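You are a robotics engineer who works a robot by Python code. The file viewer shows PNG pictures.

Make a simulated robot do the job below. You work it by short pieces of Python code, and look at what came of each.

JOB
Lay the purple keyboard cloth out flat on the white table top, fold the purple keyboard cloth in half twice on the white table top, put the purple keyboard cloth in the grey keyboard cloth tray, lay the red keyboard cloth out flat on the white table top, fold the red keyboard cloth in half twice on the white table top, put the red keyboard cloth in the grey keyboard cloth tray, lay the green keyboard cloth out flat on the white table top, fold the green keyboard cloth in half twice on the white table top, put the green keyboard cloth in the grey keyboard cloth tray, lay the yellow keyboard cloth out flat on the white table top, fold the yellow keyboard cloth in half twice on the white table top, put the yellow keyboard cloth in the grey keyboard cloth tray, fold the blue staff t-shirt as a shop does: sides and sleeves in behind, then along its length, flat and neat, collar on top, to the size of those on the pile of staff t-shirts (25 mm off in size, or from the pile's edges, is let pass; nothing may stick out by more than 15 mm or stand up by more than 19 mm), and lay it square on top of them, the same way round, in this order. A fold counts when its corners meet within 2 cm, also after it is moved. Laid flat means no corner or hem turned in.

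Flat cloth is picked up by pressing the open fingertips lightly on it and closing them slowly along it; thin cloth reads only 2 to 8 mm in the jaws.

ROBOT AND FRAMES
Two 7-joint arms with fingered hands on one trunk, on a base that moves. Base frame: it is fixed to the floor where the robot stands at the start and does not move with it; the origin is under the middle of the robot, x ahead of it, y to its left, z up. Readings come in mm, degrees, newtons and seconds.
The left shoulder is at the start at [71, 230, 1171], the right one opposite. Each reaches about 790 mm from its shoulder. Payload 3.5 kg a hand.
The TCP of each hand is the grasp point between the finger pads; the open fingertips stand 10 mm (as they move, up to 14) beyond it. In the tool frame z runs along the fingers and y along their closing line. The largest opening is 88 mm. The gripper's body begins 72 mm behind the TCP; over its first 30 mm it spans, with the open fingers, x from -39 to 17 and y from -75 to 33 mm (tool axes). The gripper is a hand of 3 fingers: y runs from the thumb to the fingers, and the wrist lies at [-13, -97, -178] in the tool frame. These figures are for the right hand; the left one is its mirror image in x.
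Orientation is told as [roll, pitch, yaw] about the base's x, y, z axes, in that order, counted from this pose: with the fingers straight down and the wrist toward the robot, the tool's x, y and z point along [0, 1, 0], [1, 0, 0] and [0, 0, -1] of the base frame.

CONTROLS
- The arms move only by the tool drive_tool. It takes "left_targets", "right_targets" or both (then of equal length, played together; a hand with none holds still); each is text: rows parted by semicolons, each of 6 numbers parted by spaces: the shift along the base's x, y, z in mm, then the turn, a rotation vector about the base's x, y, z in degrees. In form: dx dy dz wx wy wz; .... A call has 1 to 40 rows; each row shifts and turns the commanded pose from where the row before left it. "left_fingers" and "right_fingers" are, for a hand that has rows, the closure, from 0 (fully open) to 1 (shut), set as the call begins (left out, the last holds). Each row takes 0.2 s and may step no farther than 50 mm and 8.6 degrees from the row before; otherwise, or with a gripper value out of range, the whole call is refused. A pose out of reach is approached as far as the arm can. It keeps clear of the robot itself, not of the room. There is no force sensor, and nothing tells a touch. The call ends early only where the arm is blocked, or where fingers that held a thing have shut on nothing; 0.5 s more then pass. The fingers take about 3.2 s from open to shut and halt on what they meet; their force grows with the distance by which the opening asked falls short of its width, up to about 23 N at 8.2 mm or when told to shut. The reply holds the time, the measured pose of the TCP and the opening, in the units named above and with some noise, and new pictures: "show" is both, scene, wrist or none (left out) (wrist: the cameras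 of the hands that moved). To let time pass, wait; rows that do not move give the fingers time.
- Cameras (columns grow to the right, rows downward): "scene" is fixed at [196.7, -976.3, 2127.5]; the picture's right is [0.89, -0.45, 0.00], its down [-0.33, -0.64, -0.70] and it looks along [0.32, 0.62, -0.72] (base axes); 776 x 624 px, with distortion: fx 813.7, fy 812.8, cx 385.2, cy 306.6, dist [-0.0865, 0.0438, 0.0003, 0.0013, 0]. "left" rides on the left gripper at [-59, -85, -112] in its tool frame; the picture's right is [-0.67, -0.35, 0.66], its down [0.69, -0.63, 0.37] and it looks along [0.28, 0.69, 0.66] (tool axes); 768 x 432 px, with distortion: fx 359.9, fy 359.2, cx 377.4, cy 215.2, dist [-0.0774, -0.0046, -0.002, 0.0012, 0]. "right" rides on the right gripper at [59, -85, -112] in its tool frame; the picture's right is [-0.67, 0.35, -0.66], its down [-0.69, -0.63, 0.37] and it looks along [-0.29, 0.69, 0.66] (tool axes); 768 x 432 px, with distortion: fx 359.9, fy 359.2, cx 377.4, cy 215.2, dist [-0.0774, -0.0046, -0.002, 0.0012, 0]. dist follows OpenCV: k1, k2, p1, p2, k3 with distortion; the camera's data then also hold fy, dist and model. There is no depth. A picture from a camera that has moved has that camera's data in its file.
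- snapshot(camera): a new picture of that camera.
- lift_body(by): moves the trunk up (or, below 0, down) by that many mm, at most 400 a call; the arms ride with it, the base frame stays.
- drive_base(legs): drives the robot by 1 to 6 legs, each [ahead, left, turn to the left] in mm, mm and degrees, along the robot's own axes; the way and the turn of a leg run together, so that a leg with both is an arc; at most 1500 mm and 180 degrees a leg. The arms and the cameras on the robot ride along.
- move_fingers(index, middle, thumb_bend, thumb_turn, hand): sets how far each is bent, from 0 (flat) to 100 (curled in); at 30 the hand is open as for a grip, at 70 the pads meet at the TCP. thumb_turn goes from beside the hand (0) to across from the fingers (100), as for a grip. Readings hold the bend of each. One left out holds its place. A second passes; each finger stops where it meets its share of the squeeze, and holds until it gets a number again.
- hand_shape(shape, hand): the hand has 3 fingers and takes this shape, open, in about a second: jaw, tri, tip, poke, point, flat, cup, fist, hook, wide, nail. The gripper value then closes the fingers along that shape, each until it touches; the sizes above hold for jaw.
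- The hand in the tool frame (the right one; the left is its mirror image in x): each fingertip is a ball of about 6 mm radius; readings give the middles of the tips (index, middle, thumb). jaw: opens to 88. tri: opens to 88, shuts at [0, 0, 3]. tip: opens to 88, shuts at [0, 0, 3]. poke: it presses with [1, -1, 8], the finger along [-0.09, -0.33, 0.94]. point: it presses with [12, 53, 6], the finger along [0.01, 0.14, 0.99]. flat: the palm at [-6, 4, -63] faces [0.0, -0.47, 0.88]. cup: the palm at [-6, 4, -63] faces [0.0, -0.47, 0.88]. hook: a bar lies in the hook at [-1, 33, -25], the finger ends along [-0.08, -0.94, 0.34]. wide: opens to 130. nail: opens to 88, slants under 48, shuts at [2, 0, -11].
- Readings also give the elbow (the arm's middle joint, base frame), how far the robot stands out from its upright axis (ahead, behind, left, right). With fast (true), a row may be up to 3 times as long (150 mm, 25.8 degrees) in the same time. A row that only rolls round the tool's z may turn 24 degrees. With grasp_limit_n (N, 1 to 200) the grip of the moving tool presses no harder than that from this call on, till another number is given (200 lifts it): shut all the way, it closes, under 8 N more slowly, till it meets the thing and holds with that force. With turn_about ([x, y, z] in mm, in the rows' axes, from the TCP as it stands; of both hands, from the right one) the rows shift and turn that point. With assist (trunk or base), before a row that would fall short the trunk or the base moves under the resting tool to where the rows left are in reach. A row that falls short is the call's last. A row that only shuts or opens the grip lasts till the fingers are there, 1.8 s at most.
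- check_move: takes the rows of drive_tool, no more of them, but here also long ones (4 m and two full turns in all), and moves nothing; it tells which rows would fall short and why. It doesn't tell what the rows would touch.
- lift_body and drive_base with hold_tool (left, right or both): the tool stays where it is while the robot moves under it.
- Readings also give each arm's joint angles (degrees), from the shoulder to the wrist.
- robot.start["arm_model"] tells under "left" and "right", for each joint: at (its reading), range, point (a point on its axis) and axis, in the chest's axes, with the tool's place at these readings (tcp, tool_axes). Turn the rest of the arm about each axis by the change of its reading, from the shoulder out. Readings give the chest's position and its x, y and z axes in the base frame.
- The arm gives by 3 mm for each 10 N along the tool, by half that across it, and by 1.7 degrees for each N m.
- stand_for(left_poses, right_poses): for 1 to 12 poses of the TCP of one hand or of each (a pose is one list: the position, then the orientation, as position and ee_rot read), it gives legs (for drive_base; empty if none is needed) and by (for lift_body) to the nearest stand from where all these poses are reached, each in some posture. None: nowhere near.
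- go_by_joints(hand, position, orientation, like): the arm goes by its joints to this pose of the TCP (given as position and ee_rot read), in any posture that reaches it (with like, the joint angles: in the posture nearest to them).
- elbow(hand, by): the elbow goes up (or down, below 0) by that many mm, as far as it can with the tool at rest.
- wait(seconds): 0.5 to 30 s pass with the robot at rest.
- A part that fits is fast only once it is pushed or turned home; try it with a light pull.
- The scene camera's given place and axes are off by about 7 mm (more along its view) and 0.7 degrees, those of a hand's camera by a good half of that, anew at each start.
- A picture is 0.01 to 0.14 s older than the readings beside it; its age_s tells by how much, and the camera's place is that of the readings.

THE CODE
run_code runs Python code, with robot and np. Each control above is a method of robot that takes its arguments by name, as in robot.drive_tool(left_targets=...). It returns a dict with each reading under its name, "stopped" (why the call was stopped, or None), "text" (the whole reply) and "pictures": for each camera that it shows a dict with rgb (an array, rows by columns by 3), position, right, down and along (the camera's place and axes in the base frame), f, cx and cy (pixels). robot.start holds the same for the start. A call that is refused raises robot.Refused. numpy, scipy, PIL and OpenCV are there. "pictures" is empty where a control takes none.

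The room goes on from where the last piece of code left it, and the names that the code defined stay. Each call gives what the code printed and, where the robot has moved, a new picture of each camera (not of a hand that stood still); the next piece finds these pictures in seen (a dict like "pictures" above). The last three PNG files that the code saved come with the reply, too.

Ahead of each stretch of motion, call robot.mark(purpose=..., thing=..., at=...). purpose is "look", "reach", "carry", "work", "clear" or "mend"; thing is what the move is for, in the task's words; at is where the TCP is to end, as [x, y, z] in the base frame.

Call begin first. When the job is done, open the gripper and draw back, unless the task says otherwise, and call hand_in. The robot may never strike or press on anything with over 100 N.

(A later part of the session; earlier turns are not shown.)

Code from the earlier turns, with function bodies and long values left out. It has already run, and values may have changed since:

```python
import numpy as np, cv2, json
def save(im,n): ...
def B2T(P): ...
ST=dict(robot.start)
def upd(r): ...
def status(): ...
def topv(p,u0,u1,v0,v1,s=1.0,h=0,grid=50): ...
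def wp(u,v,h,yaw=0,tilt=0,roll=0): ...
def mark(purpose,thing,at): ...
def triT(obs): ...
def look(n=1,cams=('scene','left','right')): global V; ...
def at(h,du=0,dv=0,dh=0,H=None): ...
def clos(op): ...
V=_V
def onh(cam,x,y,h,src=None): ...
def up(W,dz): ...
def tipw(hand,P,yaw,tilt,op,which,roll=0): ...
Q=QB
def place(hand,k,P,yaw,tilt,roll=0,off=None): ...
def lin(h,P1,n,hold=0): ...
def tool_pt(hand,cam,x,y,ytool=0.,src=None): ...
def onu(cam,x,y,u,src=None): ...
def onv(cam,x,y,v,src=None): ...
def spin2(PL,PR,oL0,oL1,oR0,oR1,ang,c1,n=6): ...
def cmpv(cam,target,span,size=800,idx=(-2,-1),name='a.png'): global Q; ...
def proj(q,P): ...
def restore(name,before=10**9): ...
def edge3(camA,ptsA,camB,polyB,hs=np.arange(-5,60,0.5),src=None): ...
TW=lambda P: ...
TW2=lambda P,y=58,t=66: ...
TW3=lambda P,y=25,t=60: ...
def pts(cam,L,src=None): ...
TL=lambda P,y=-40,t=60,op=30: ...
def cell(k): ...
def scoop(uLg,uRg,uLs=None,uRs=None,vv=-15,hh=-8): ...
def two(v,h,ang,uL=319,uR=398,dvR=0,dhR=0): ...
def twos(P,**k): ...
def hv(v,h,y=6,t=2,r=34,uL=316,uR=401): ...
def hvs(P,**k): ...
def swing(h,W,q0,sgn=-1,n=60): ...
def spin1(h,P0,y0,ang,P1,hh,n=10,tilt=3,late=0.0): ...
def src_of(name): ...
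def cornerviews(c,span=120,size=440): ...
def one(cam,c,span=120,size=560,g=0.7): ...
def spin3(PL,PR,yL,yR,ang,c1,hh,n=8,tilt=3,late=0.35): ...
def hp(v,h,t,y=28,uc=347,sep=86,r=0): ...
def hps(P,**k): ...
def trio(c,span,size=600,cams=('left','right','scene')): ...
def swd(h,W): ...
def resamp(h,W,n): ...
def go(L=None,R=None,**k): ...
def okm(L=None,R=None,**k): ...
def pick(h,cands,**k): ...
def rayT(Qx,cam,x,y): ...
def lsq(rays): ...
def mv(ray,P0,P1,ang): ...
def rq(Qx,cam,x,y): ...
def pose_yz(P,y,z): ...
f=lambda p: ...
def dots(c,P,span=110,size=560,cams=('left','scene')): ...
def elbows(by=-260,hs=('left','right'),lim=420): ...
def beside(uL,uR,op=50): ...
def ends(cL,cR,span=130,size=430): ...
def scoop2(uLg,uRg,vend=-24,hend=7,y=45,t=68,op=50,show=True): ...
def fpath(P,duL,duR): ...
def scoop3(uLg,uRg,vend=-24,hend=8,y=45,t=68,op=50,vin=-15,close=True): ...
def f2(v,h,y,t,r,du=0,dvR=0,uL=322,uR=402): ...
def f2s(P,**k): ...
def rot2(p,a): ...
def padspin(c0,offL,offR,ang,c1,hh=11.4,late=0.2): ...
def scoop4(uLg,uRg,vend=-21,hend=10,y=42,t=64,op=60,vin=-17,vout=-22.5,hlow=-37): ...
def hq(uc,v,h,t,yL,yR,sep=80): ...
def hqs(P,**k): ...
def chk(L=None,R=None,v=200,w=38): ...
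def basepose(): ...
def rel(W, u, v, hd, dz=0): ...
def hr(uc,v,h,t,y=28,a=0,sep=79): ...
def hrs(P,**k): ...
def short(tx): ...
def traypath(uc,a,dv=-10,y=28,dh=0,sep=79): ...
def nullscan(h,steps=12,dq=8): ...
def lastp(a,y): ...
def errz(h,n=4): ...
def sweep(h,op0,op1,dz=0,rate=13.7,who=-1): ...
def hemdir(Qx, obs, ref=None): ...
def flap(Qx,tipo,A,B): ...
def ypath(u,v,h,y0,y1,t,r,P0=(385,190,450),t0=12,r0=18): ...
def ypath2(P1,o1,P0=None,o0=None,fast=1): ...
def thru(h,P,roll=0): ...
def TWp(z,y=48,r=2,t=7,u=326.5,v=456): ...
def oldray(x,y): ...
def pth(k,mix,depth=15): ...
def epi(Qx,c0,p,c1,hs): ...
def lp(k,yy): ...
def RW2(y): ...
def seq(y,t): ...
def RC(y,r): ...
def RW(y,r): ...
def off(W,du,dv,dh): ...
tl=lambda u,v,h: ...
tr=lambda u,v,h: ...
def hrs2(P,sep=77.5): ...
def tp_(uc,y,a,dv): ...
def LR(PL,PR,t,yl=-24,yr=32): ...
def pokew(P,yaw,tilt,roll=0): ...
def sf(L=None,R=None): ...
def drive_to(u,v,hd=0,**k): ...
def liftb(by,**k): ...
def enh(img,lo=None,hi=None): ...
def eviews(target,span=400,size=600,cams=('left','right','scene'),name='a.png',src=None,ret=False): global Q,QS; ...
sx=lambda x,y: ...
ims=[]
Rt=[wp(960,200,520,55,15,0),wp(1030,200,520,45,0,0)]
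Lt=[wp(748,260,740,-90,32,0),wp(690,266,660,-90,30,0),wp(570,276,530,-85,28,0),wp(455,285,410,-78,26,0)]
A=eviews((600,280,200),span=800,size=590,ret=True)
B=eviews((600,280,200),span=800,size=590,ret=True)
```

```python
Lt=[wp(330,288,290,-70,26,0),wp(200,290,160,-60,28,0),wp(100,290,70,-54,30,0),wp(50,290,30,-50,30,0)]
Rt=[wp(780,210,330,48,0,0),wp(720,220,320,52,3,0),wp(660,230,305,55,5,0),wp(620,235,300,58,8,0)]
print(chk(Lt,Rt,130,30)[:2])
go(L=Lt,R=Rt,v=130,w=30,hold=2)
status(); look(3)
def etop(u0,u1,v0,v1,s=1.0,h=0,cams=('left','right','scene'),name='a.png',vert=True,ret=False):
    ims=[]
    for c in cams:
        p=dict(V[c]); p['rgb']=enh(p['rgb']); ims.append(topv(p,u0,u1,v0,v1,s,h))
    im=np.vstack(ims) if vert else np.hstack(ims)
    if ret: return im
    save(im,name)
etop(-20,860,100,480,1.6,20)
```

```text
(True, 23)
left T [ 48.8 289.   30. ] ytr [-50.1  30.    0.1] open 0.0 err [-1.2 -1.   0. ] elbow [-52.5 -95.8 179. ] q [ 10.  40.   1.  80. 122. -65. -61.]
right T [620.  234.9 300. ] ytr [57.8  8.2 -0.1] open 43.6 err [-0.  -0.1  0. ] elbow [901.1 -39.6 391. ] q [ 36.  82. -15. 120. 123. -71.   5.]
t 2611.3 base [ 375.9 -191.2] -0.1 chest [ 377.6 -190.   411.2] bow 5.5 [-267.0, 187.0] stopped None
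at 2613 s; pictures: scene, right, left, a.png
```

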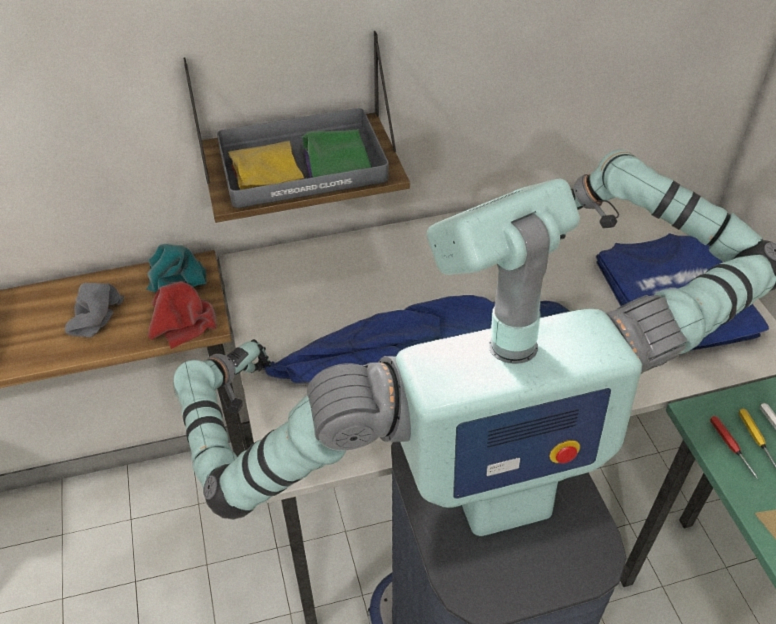

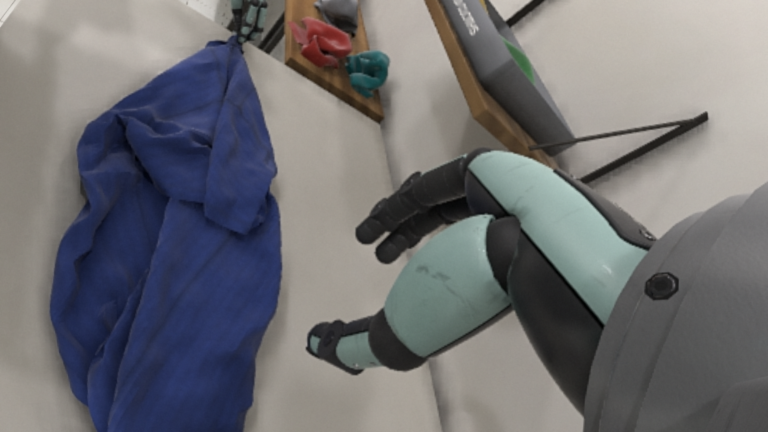

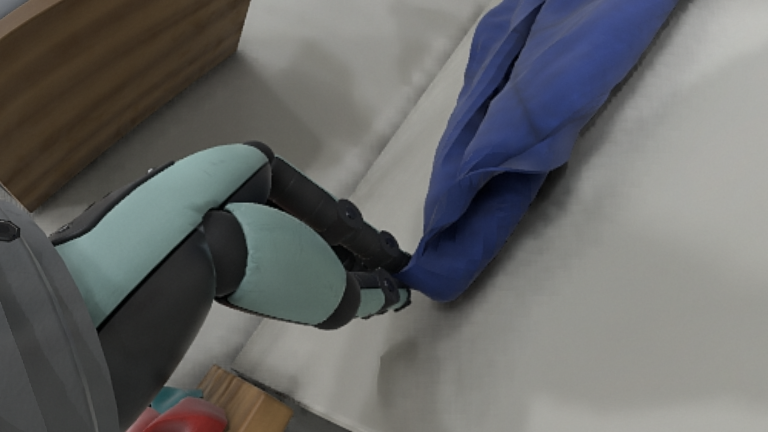

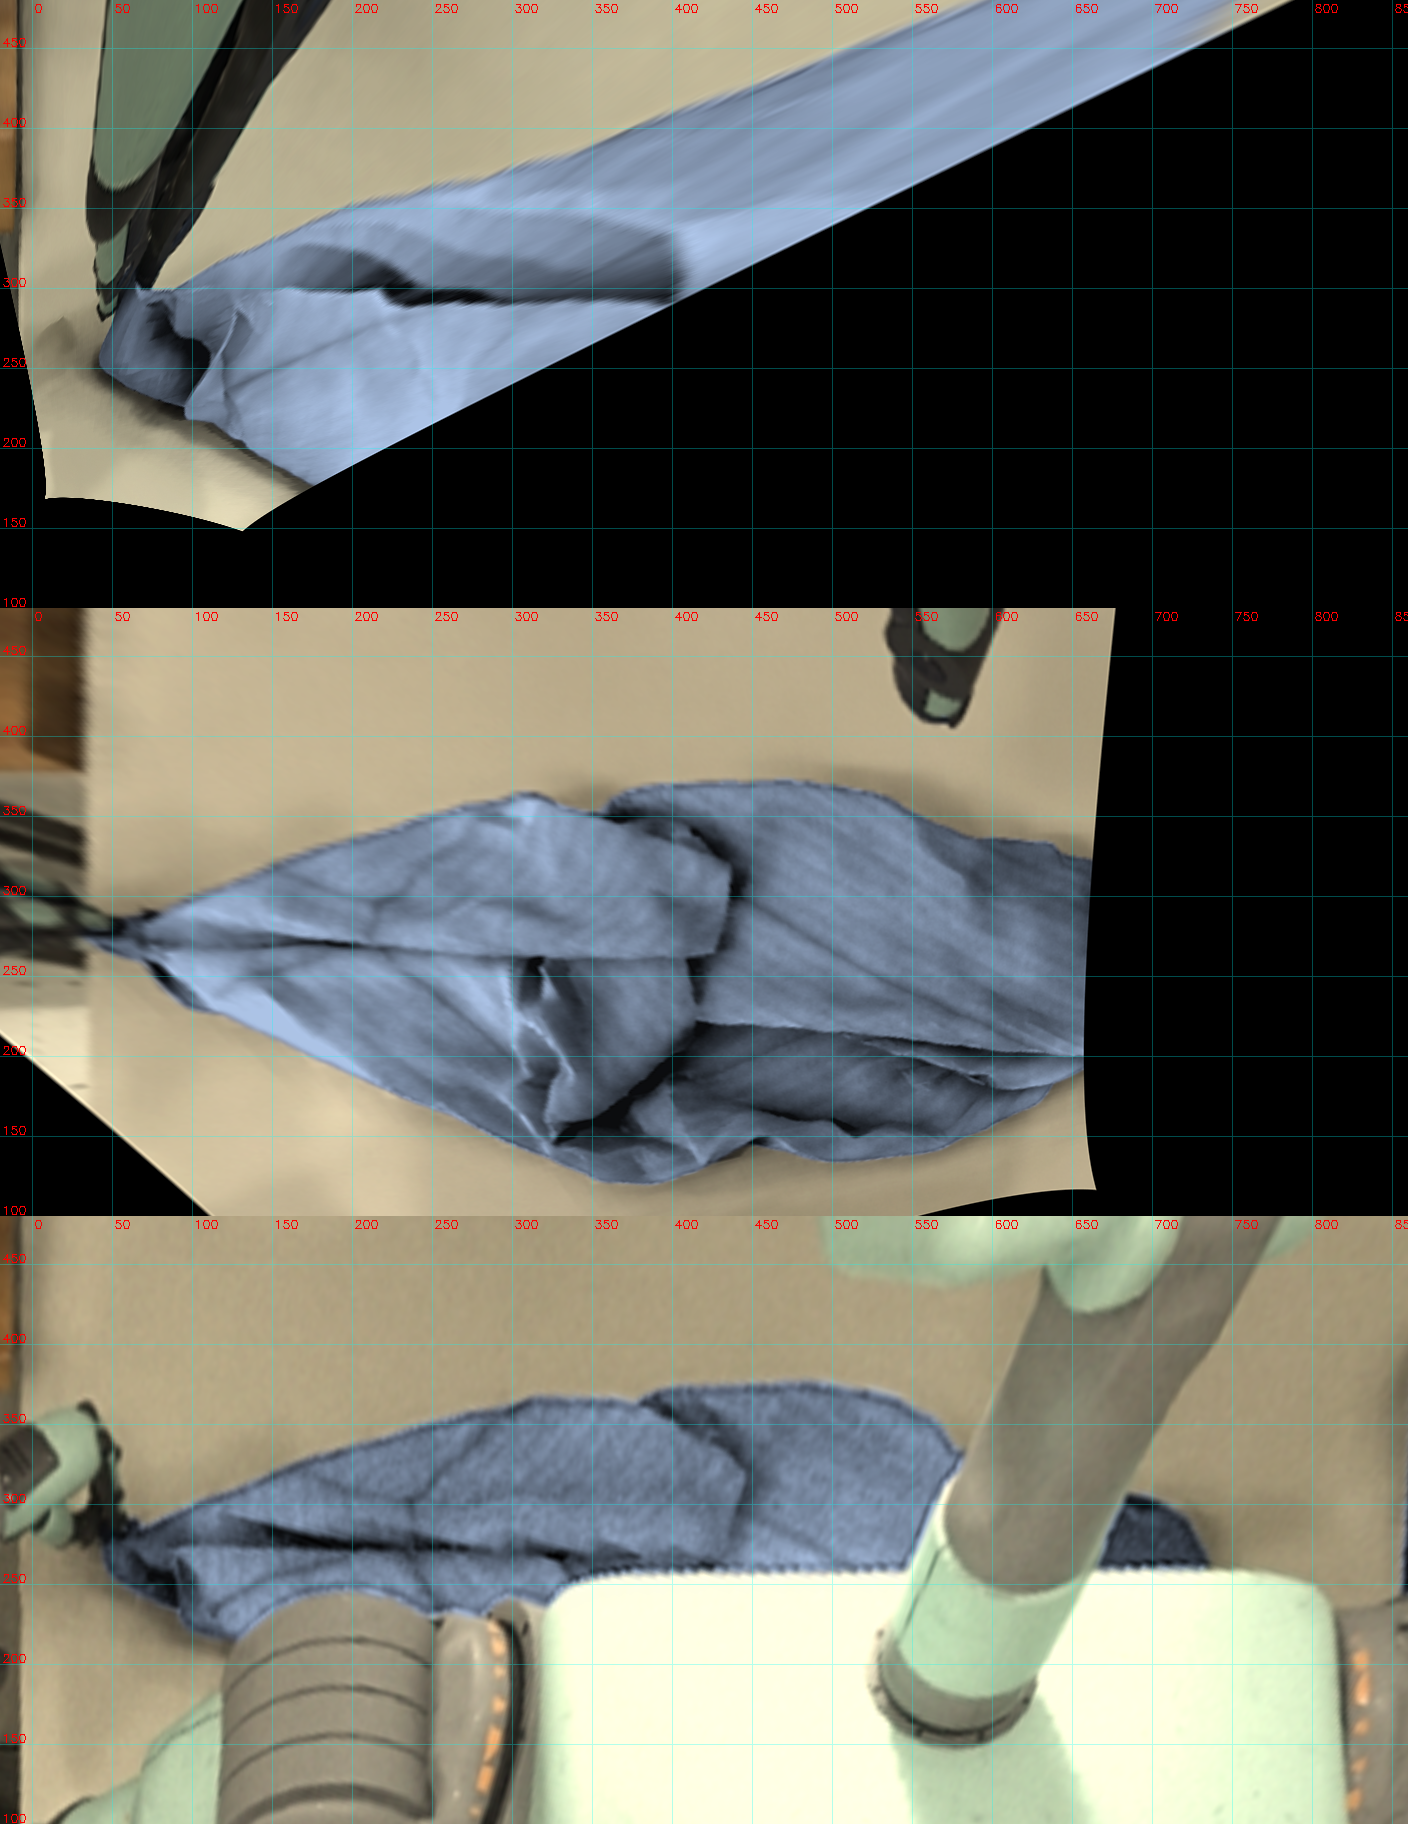

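```python
mark('clear','blue staff t-shirt',(20,280,110))
go(L=[wp(46,290,34,-50,30,0)],lf=clos(40),v=30,hold=6)
go(L=[wp(22,275,60,-50,28,0),wp(25,265,130,-48,22,0)],v=110)
look(1); A=eviews((80,280,40),span=300,size=500,ret=True)
mark('reach','blue staff t-shirt',(400,280,60))
Lt=[wp(130,260,200,-42,10,0),wp(290,270,210,-32,0,0)]
Rt=[wp(700,230,250,58,4,0),wp(760,240,170,50,0,0)]
go(L=Lt,R=Rt,v=170,hold=1)
status(); look(3)
save(A,'b.png')
B=np.hstack([eviews((390,270,40),span=420,size=880,cams=('left',),ret=True),eviews((670,240,20),span=300,size=880,cams=('right',),ret=True)])
save(B,'a.png')
```

```text
left T [289.  269.1 210.2] ytr [-31.9  -0.1   0.3] open 39.0 err [-1.  -0.9  0.2] elbow [-28.   90.2 303. ] q [ 56.  47. -43. 121.  80. -97.  70.]
right T [759.6 240.  171. ] ytr [50.   0.1  0.1] open 43.6 err [-0.4  0.   1. ] elbow [910.4 -93.8 357. ] q [ 13.  80. -10. 104. 120. -69. -18.]
t 2619.4 base [ 375.9 -191.2] -0.1 chest [ 378.5 -189.6  411.2] bow 5.5 [-267.0, 187.0] stopped None
at 2619 s; pictures: scene, right, left, b.png, a.png
```

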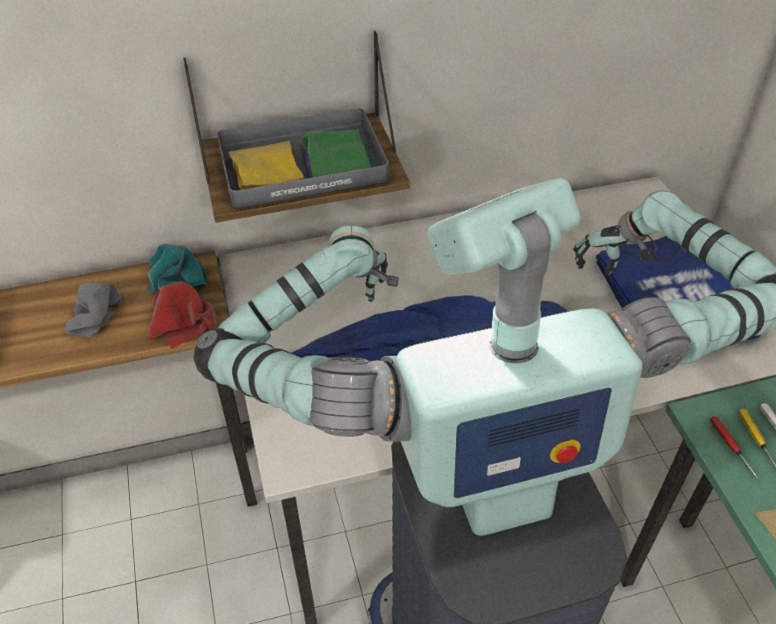

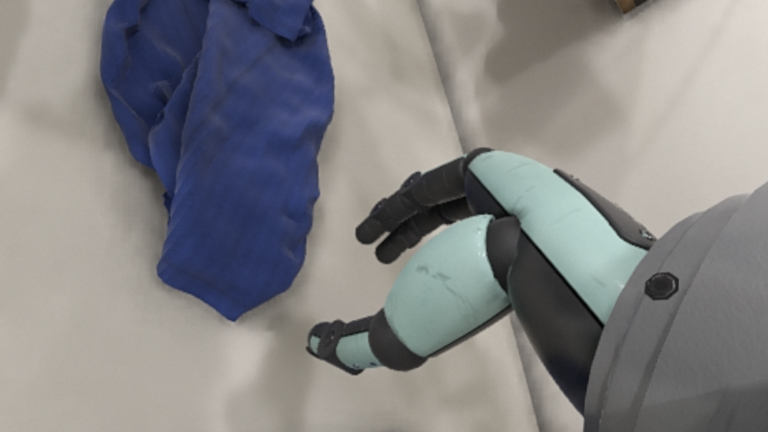

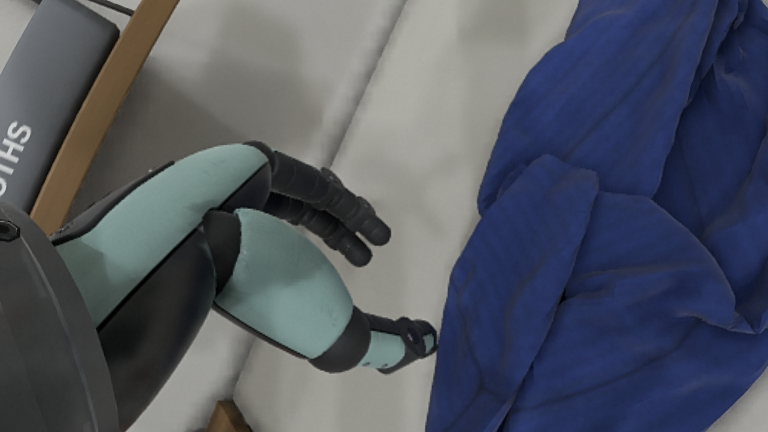

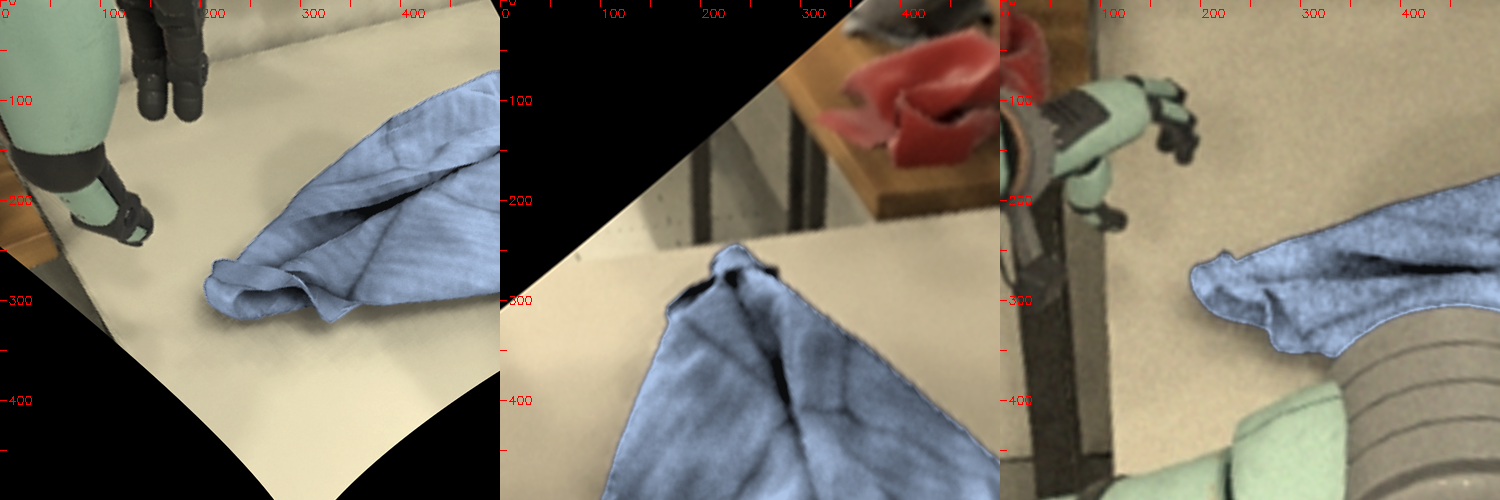

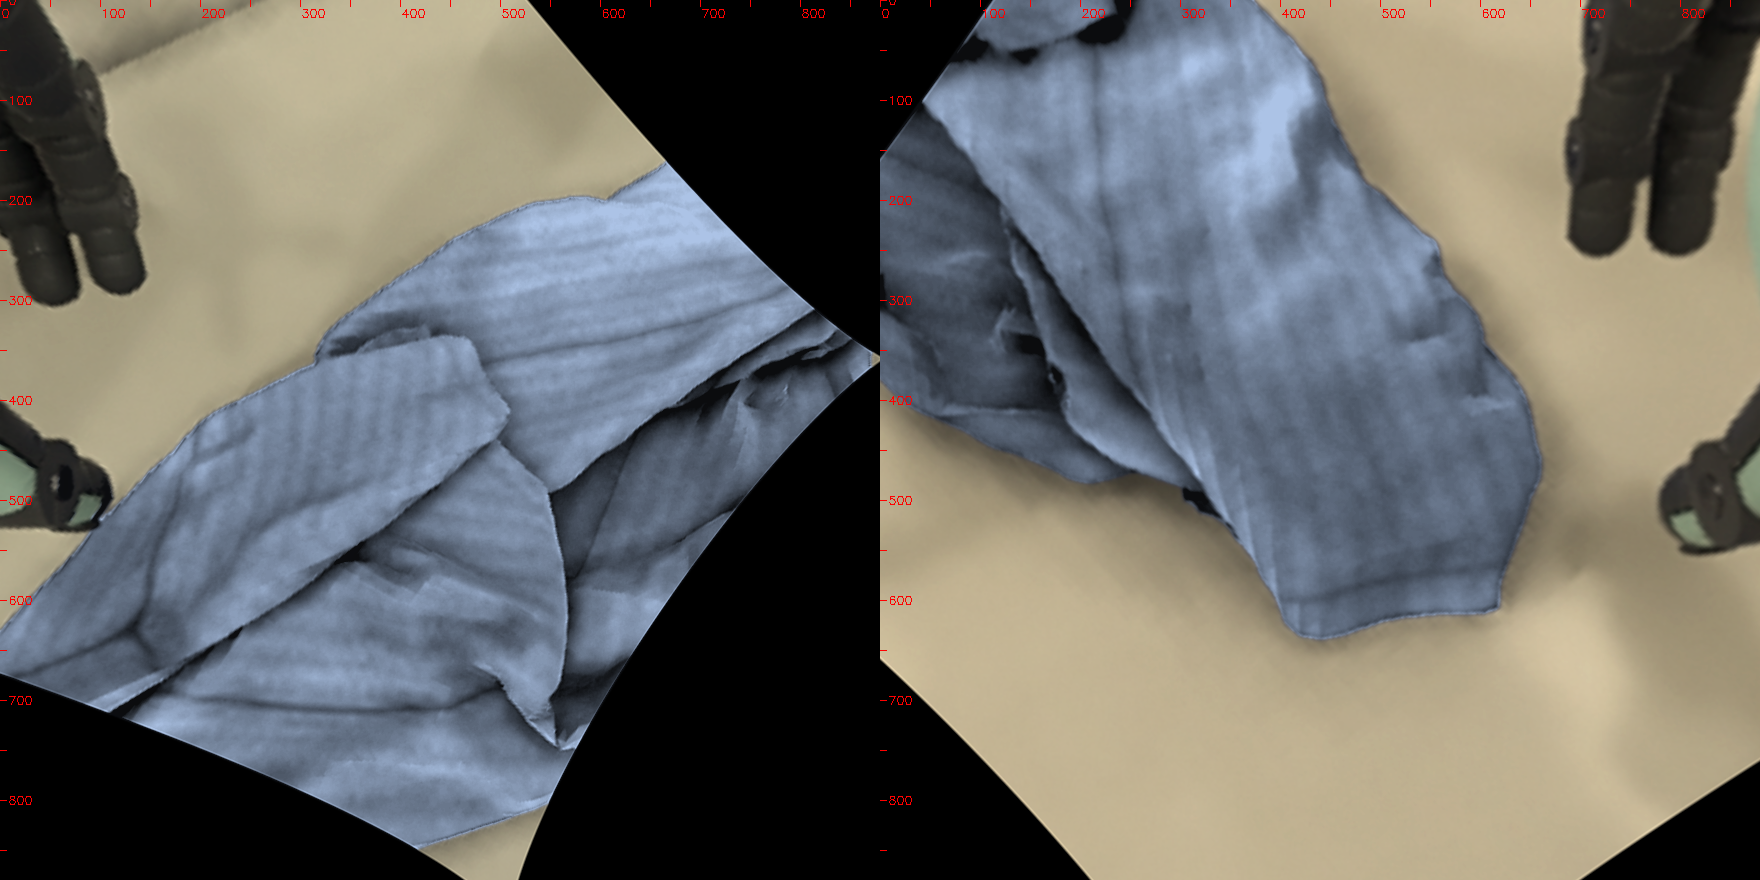

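```python
Va=V
eviews((390,270,40),span=420,size=880,cams=('left',),ret=True); Qa_l=Q['left']
eviews((670,240,20),span=300,size=880,cams=('right',),ret=True); Qa_r=Q['right']
mark('reach','blue staff t-shirt',(234,283,25))
go(L=wp(205,285,115,-8,0,0),R=wp(625,222,115,8,0,0),v=170,hold=1)
look(3)
A=eviews((250,283,36),span=220,size=880,cams=('left',),ret=True); Qb_l=Q['left']
B=eviews((580,225,35),span=220,size=880,cams=('right',),ret=True); Qb_r=Q['right']
save(np.hstack([A,B]),'a.png')
print(src_of('triT'),src_of('onh'),src_of('dots'),src_of('edge3'))
```

```text
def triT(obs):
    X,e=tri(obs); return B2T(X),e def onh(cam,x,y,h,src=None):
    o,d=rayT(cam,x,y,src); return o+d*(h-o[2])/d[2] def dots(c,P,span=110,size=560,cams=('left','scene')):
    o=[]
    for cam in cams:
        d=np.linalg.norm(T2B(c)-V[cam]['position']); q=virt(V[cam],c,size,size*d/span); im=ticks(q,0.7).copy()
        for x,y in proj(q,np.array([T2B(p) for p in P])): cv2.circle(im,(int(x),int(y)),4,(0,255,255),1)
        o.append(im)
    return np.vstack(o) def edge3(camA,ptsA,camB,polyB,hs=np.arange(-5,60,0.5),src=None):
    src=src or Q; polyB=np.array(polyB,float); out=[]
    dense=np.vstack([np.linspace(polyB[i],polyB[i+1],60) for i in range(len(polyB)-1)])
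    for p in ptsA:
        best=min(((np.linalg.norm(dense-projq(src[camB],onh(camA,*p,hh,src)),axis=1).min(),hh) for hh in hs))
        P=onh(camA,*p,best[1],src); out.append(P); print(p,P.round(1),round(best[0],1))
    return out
at 2622 s; pictures: scene, right, left, a.png
```

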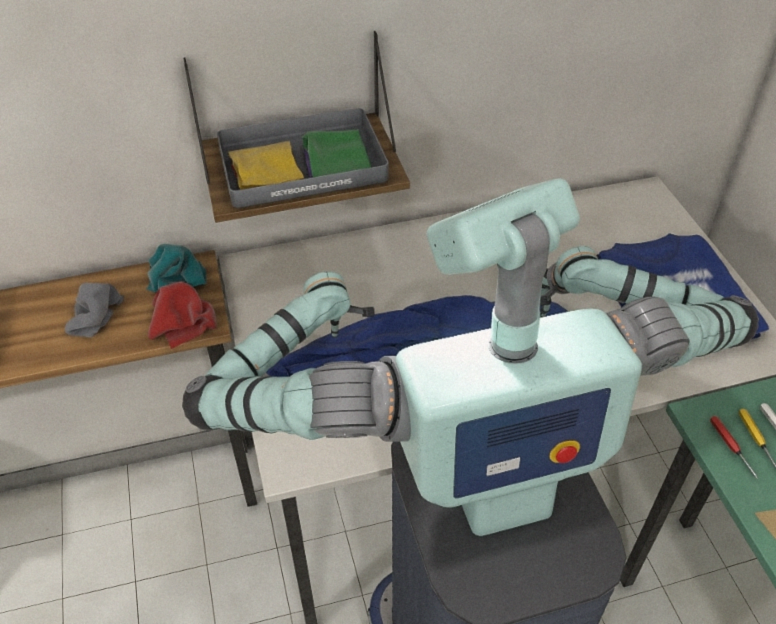

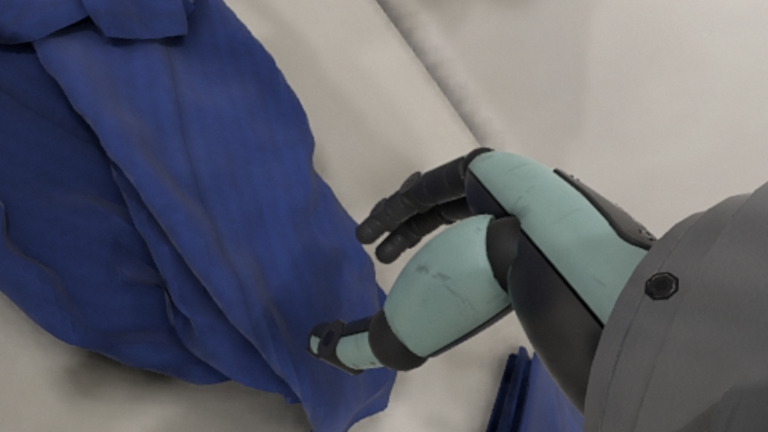

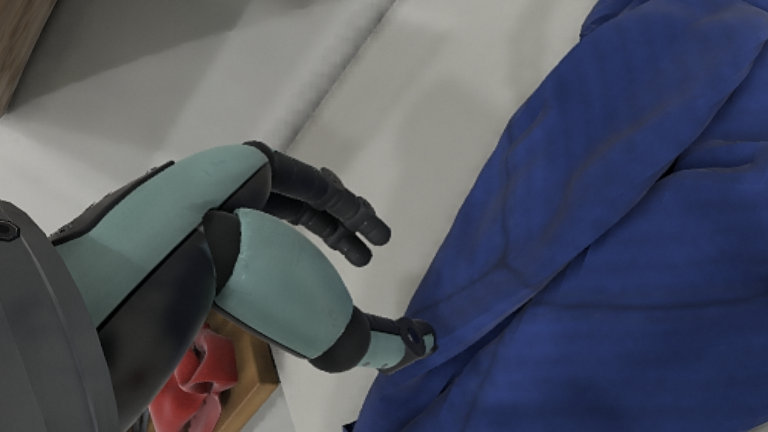

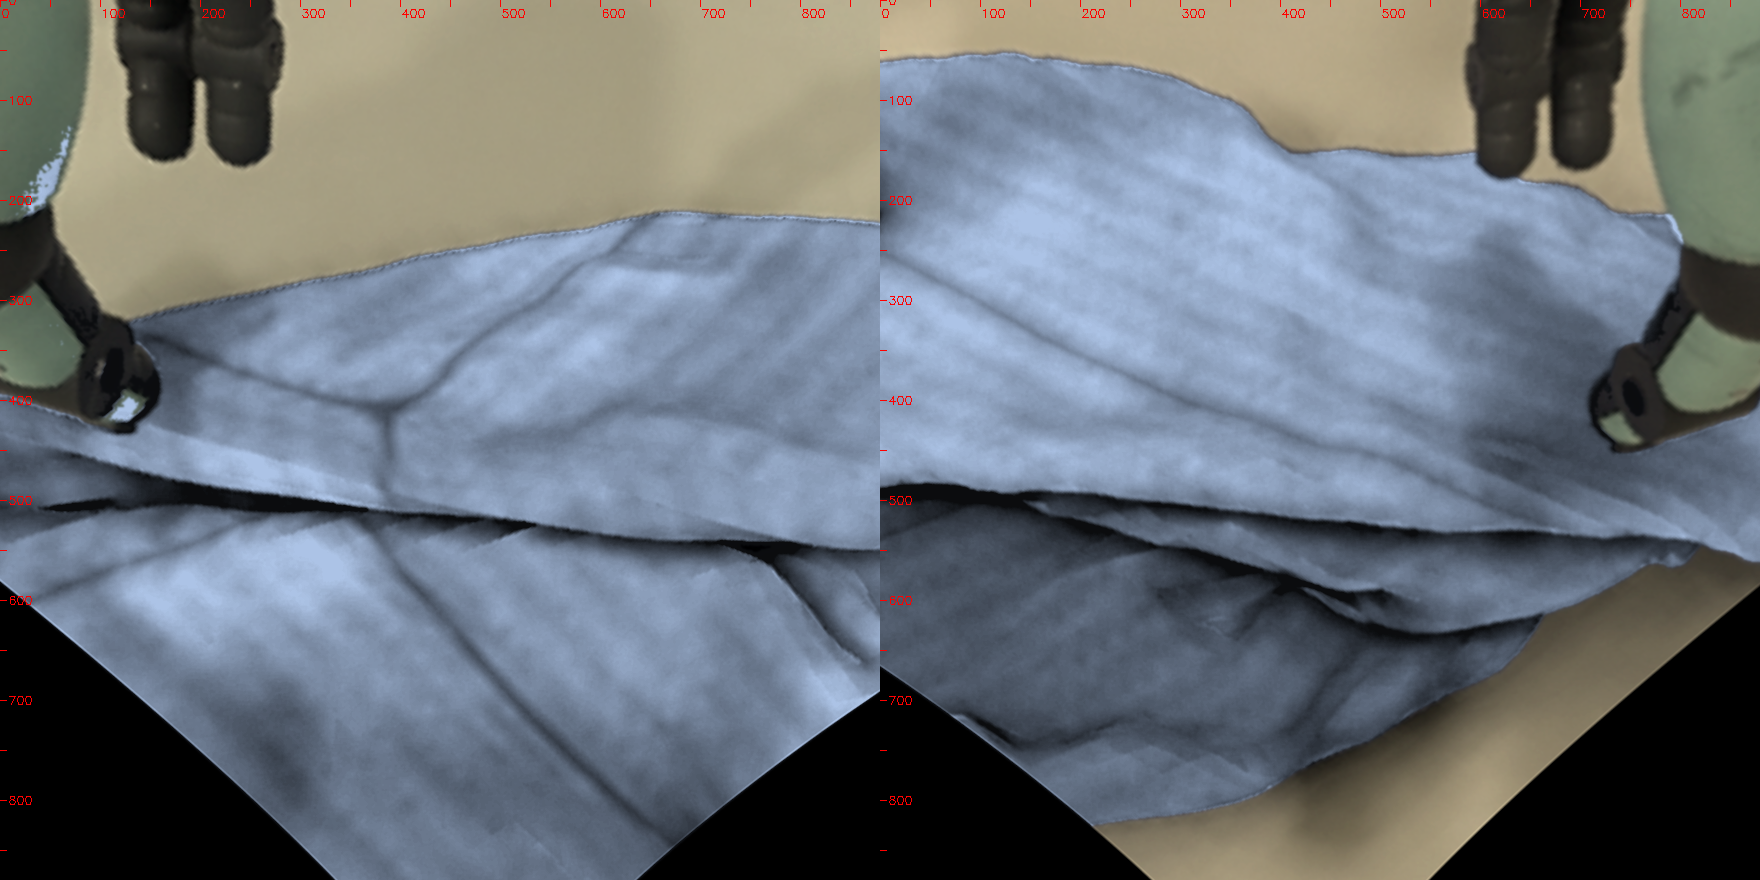

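```python
print('junction',triT([(Qa_l,140,632),(Qb_l,388,408)]))
print('edge',triT([(Qa_l,163,668),(Qb_l,392,510)]))
print('cuff top',onh('a',508,410,35,{'a':Qa_l}))
S_={'a':Qa_r,'b':Qb_r}
edge3('b',[(150,335),(300,398),(500,462),(640,512)],'a',[(213,40),(218,200),(228,290),(243,370),(275,425),(310,480)],hs=np.arange(0,80,0.5),src=S_)
edge3('b',[(300,505),(500,525),(700,532),(820,540)],'a',[(45,100),(130,210),(200,325),(280,425),(330,500),(370,570)],hs=np.arange(0,80,0.5),src=S_);
print(triT([(Qa_r,560,255),(Qb_r,410,152)]))
```

```text
junction (array([239.3, 278.7,  57.7]), [1.7, 1.7])
edge (array([239.4, 259.7,  51.9]), [1.8, 1.8])
cuff top [428.1 262.2  35. ]
(150, 335) [499.6 262.5  26. ] 0.8
(300, 398) [544.2 237.2  35. ] 0.5
(500, 462) [593.6 212.2  49.5] 0.5
(640, 512) [623.3 198.1  53.5] 0.1
(300, 505) [546.5 206.9  37. ] 0.4
(500, 525) [593.5 198.9  44. ] 0.4
(700, 532) [638.1 196.2  46. ] 0.1
(820, 540) [663.5 193.2  48.5] 0.2
(array([572.2, 413.9, -77.6]), [13.4, 13.4])
at 2622 s; pictures: none, as the robot has not moved
```

```python
GL=tipw('left',(240,252,37),-5,35,36,'thumb'); GR=tipw('right',(600,190.5,30),5,35,36,'thumb')
print(B2T(GL[0]),B2T(GR[0]))
go(L=[off(GL,0,-6,35),GL],R=[off(GR,0,-6,40),GR],lf=clos(36),rf=clos(36),v=[120,50],hold=1)
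look(2)
A=np.hstack([eviews((245,272,50),span=140,size=600,cams=('left',),ret=True),eviews((595,208,44),span=140,size=600,cams=('right',),ret=True)])
go(L=off(GL,0,9,1),R=off(GR,0,6,1),lf=1.0,rf=1.0,v=12,hold=6)
print(ST['left_opening'],ST['right_opening'])
mark('work','blue staff t-shirt',(600,215,130))
go(L=at('left',-8,8,70),R=at('right',0,20,80),v=70,hold=1)
look(2)
B=np.hstack([eviews((245,285,85),span=240,size=600,cams=('left',),ret=True),eviews((590,230,80),span=240,size=600,cams=('right',),ret=True)])
save(np.vstack([A,B]),'a.png')
```

```text
[241.7 271.2  52.2] [598.3 209.7  45.2]
0.0 0.0
at 2630 s; pictures: scene, right, left, a.png
```

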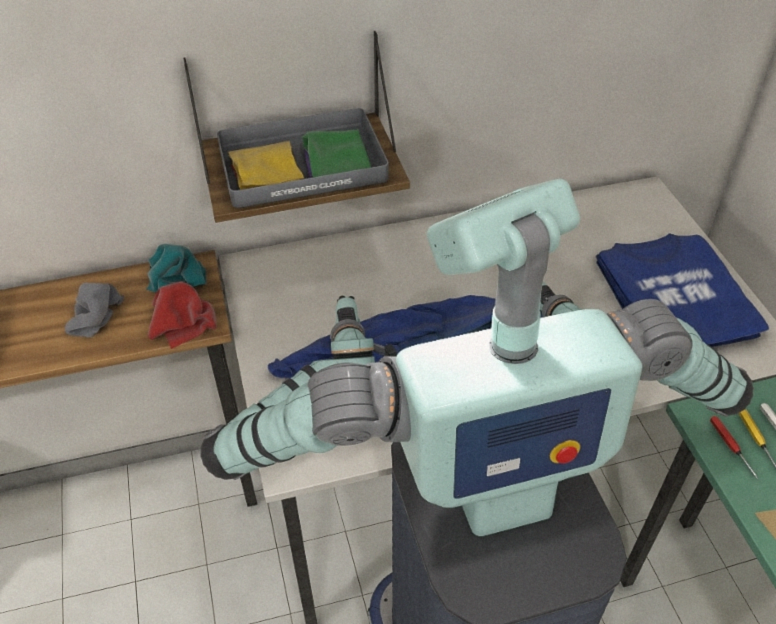

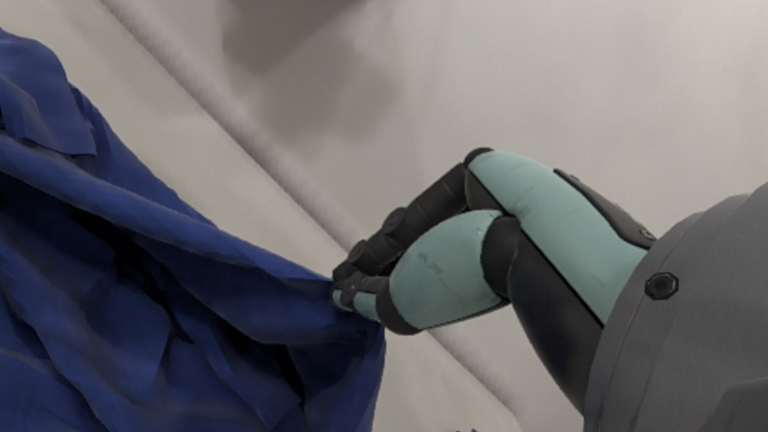

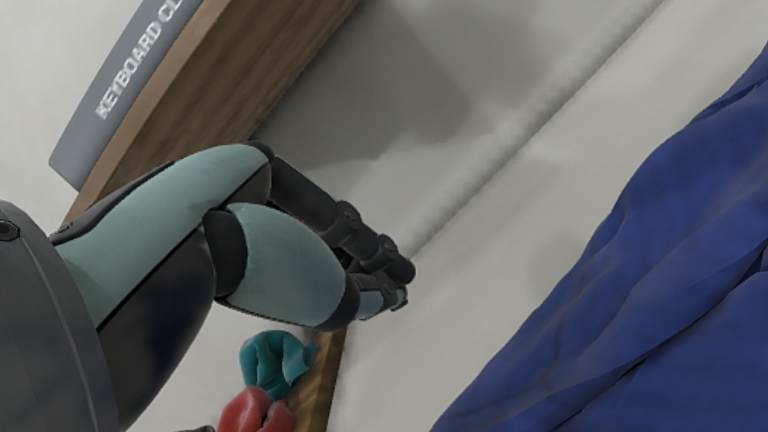

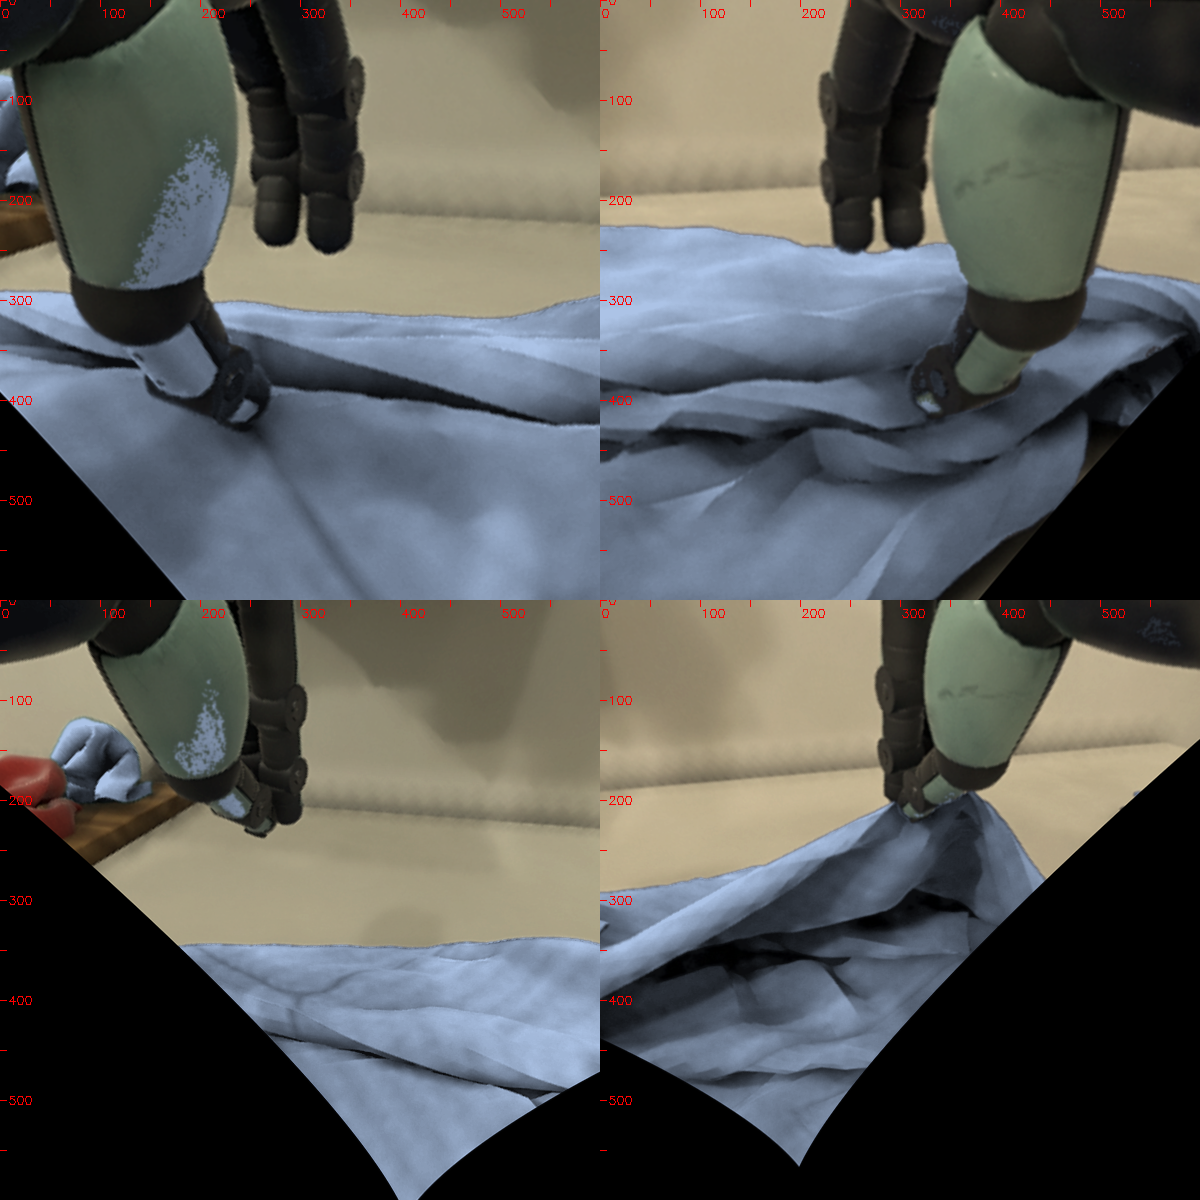

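```python
eviews((245,285,85),span=240,size=600,cams=('left',),ret=True)
J=triT([(Qb_l,388,408),(Q['left'],297,400)]); print(J, [onh('left',297,400,h_,Q) for h_ in (40,50,58)])
mark('mend','blue staff t-shirt',(240,262,32))
G0=tipw('left',(240,255,28),-5,12,36,'thumb'); G1=tipw('left',(240,256,28),-5,12,0,'thumb')
print(B2T(G0[0]),B2T(G1[0]))
go(L=[up(G0,45)],lf=clos(36),v=110,hold=3)
go(L=[G0],v=55,hold=1)
look(2); A=eviews((245,272,45),span=140,size=600,cams=('left',),ret=True)
go(L=G1,lf=1.0,v=15,ease=False,hold=3)
look(2); B=eviews((245,272,45),span=140,size=600,cams=('left',),ret=True)
mark('work','blue staff t-shirt',(230,275,120))
go(L=wp(230,275,110,-5,25,0),v=70,hold=1)
look(2); C=eviews((245,280,85),span=240,size=600,cams=('left',),ret=True)
save(np.hstack([A,B,C]),'a.png')
```

```text
(array([236.2, 306.5,  10. ]), [1.7, 1.7]) [array([245.9, 276.2,  40. ]), array([248.6, 265.8,  50. ]), array([250.8, 257.5,  58. ])]
[242.1 278.6  34.5] [240.5 261.7  32.3]
at 2638 s; pictures: scene, left, a.png
```

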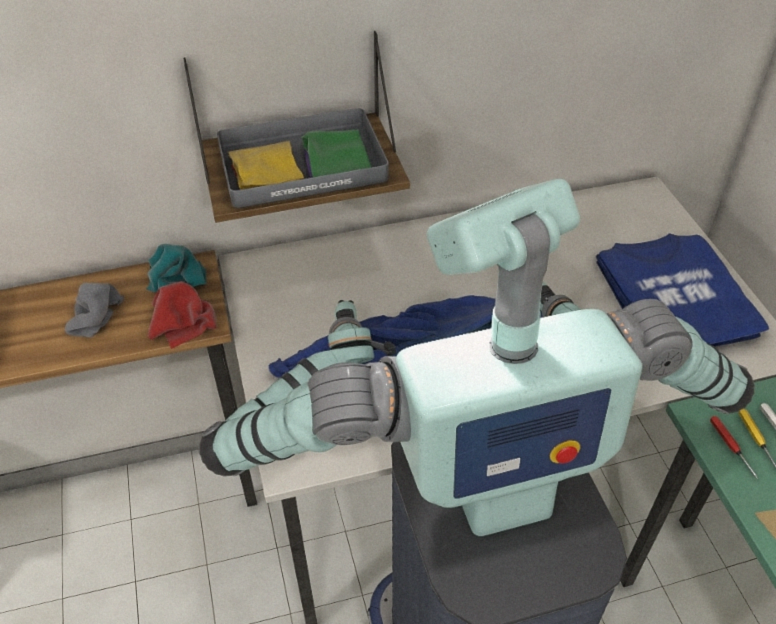

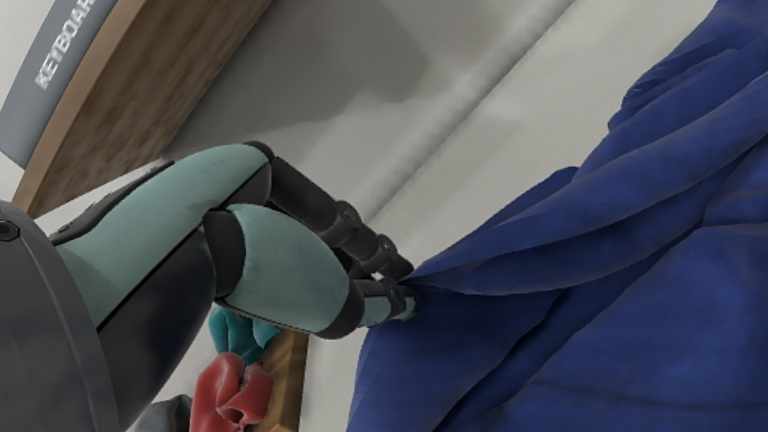

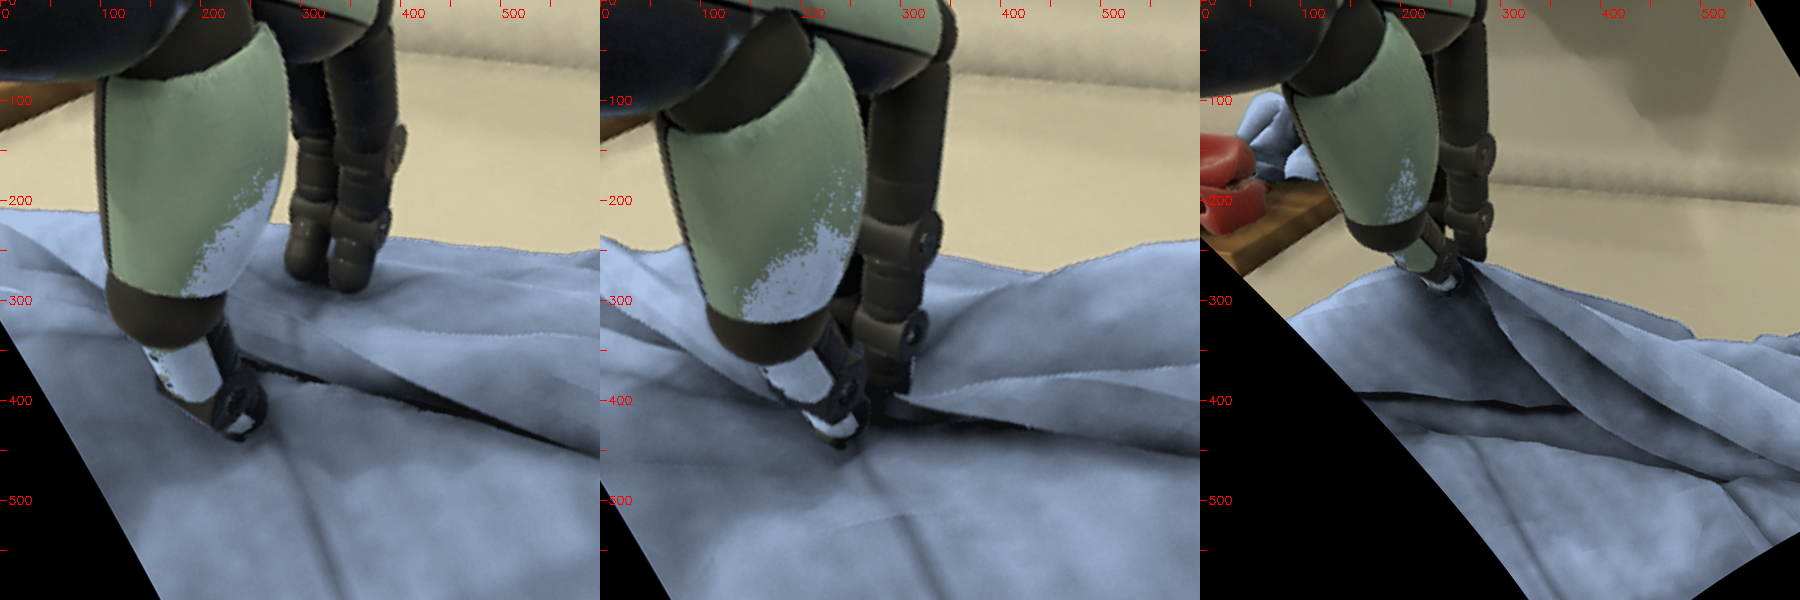

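```python
mark('work','blue staff t-shirt',(640,240,700))
Lt=[wp(205,270,250,-12,28,0),wp(185,255,450,-18,33,0),wp(175,245,700,-20,40,0)]
Rt=[wp(615,240,250,12,35,0),wp(630,243,450,18,36,0),wp(635,245,700,20,40,0)]
print(chk(Lt,Rt,170,30)[:2])
go(L=Lt,R=Rt,v=170,w=30,hold=2)
upd(robot.wait(seconds=1.0)); status(); look(3)
save(np.hstack([enh(V['left']['rgb']),enh(V['right']['rgb'])]),'b.png')
eviews((405,245,420),span=950,size=900,cams=('scene',),name='a.png')
```

```text
(False, 19)
21 rows: right hand would fall short: row 5, 6, 7, 8, 9, 10, 11, 12, 13, 14, 15, 16 (row 5: joint 4 at its end (1 is at the shoulder); short by 27.0 mm and 1.0 degrees; another posture of the arm reaches the last pose; with assist the robot looks for a place from which the rows are in reach)
Traceback (most recent call last):
  File "code780", line 5, in <module>
    go(L=Lt,R=Rt,v=170,w=30,hold=2)
    ~~^^^^^^^^^^^^^^^^^^^^^^^^^^^^^
  File "code559", line 15, in go
    return go_old(L=L,R=R,**k)
  File "code37", line 11, in go
    if not ok and not force: raise RuntimeError('not in reach')
                             ^^^^^^^^^^^^^^^^^^^^^^^^^^^^^^^^^^
RuntimeError: not in reach
at 2638 s; pictures: scene
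```

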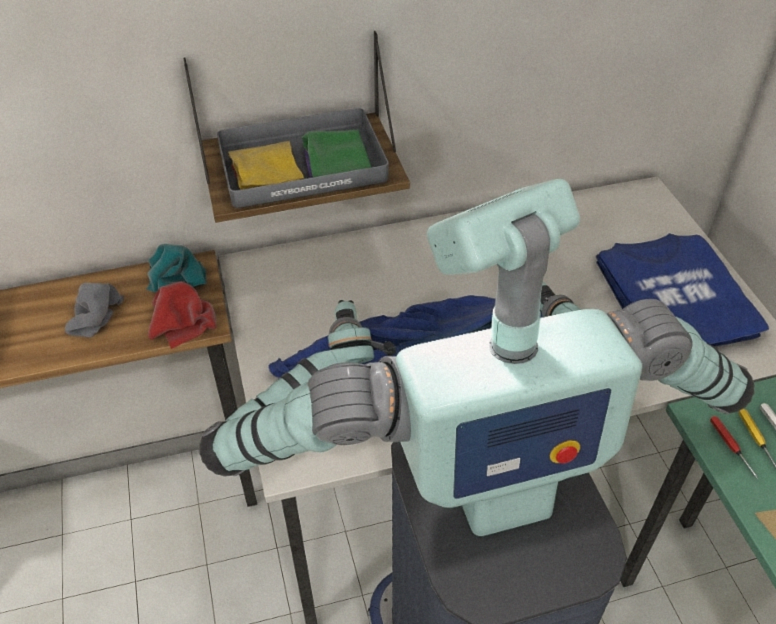

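```python
def trygo(c,**k):
    for i,(L,R) in enumerate(c):
        ok,n,tx=chk(L,R,k.get('v',200),k.get('w',38))
        if ok:
            if i: print('fallback',i)
            return go(L=L,R=R,**k)
        print(i,tx.split('\n')[0][:260])
    raise RuntimeError('none in reach')
c=[]
for vv,y,t in((280,30,20),(295,35,14),(305,42,12)):
    c.append(([wp(205,vv,230,-y+8,t+3,0),wp(185,vv,450,-y,t,0),wp(175,vv-15,700,-y,t+12,0)],[wp(615,vv-8,230,y-8,t+3,0),wp(630,vv,450,y,t,0),wp(635,vv-15,700,y,t+12,0)]))
trygo(c,v=170,w=30,hold=2)
upd(robot.wait(seconds=1.0)); status(); look(3)
save(np.hstack([enh(V['left']['rgb']),enh(V['right']['rgb'])]),'b.png')
eviews((405,265,420),span=950,size=900,cams=('scene',),name='a.png')
```

```text
left T [174.3 264.5 699.9] ytr [-30.1  32.    0.3] open 0.0 err [-0.7 -0.5 -0.1] elbow [-68.2  37.9 564. ] q [109.  75. -32.  92. 122. -97.  53.]
right T [634.7 265.8 699.7] ytr [30.3 32.  -0.1] open 0.0 err [-0.3  0.8 -0.3] elbow [843.   18.8 553. ] q [105.  80. -29.  88. 127. -97.  44.]
t 2643.8 base [ 375.9 -191.2] -0.1 chest [ 377.6 -189.3  411. ] bow 5.6 [-267.0, 187.0] stopped None
at 2644 s; pictures: scene, right, left, b.png, a.png
```

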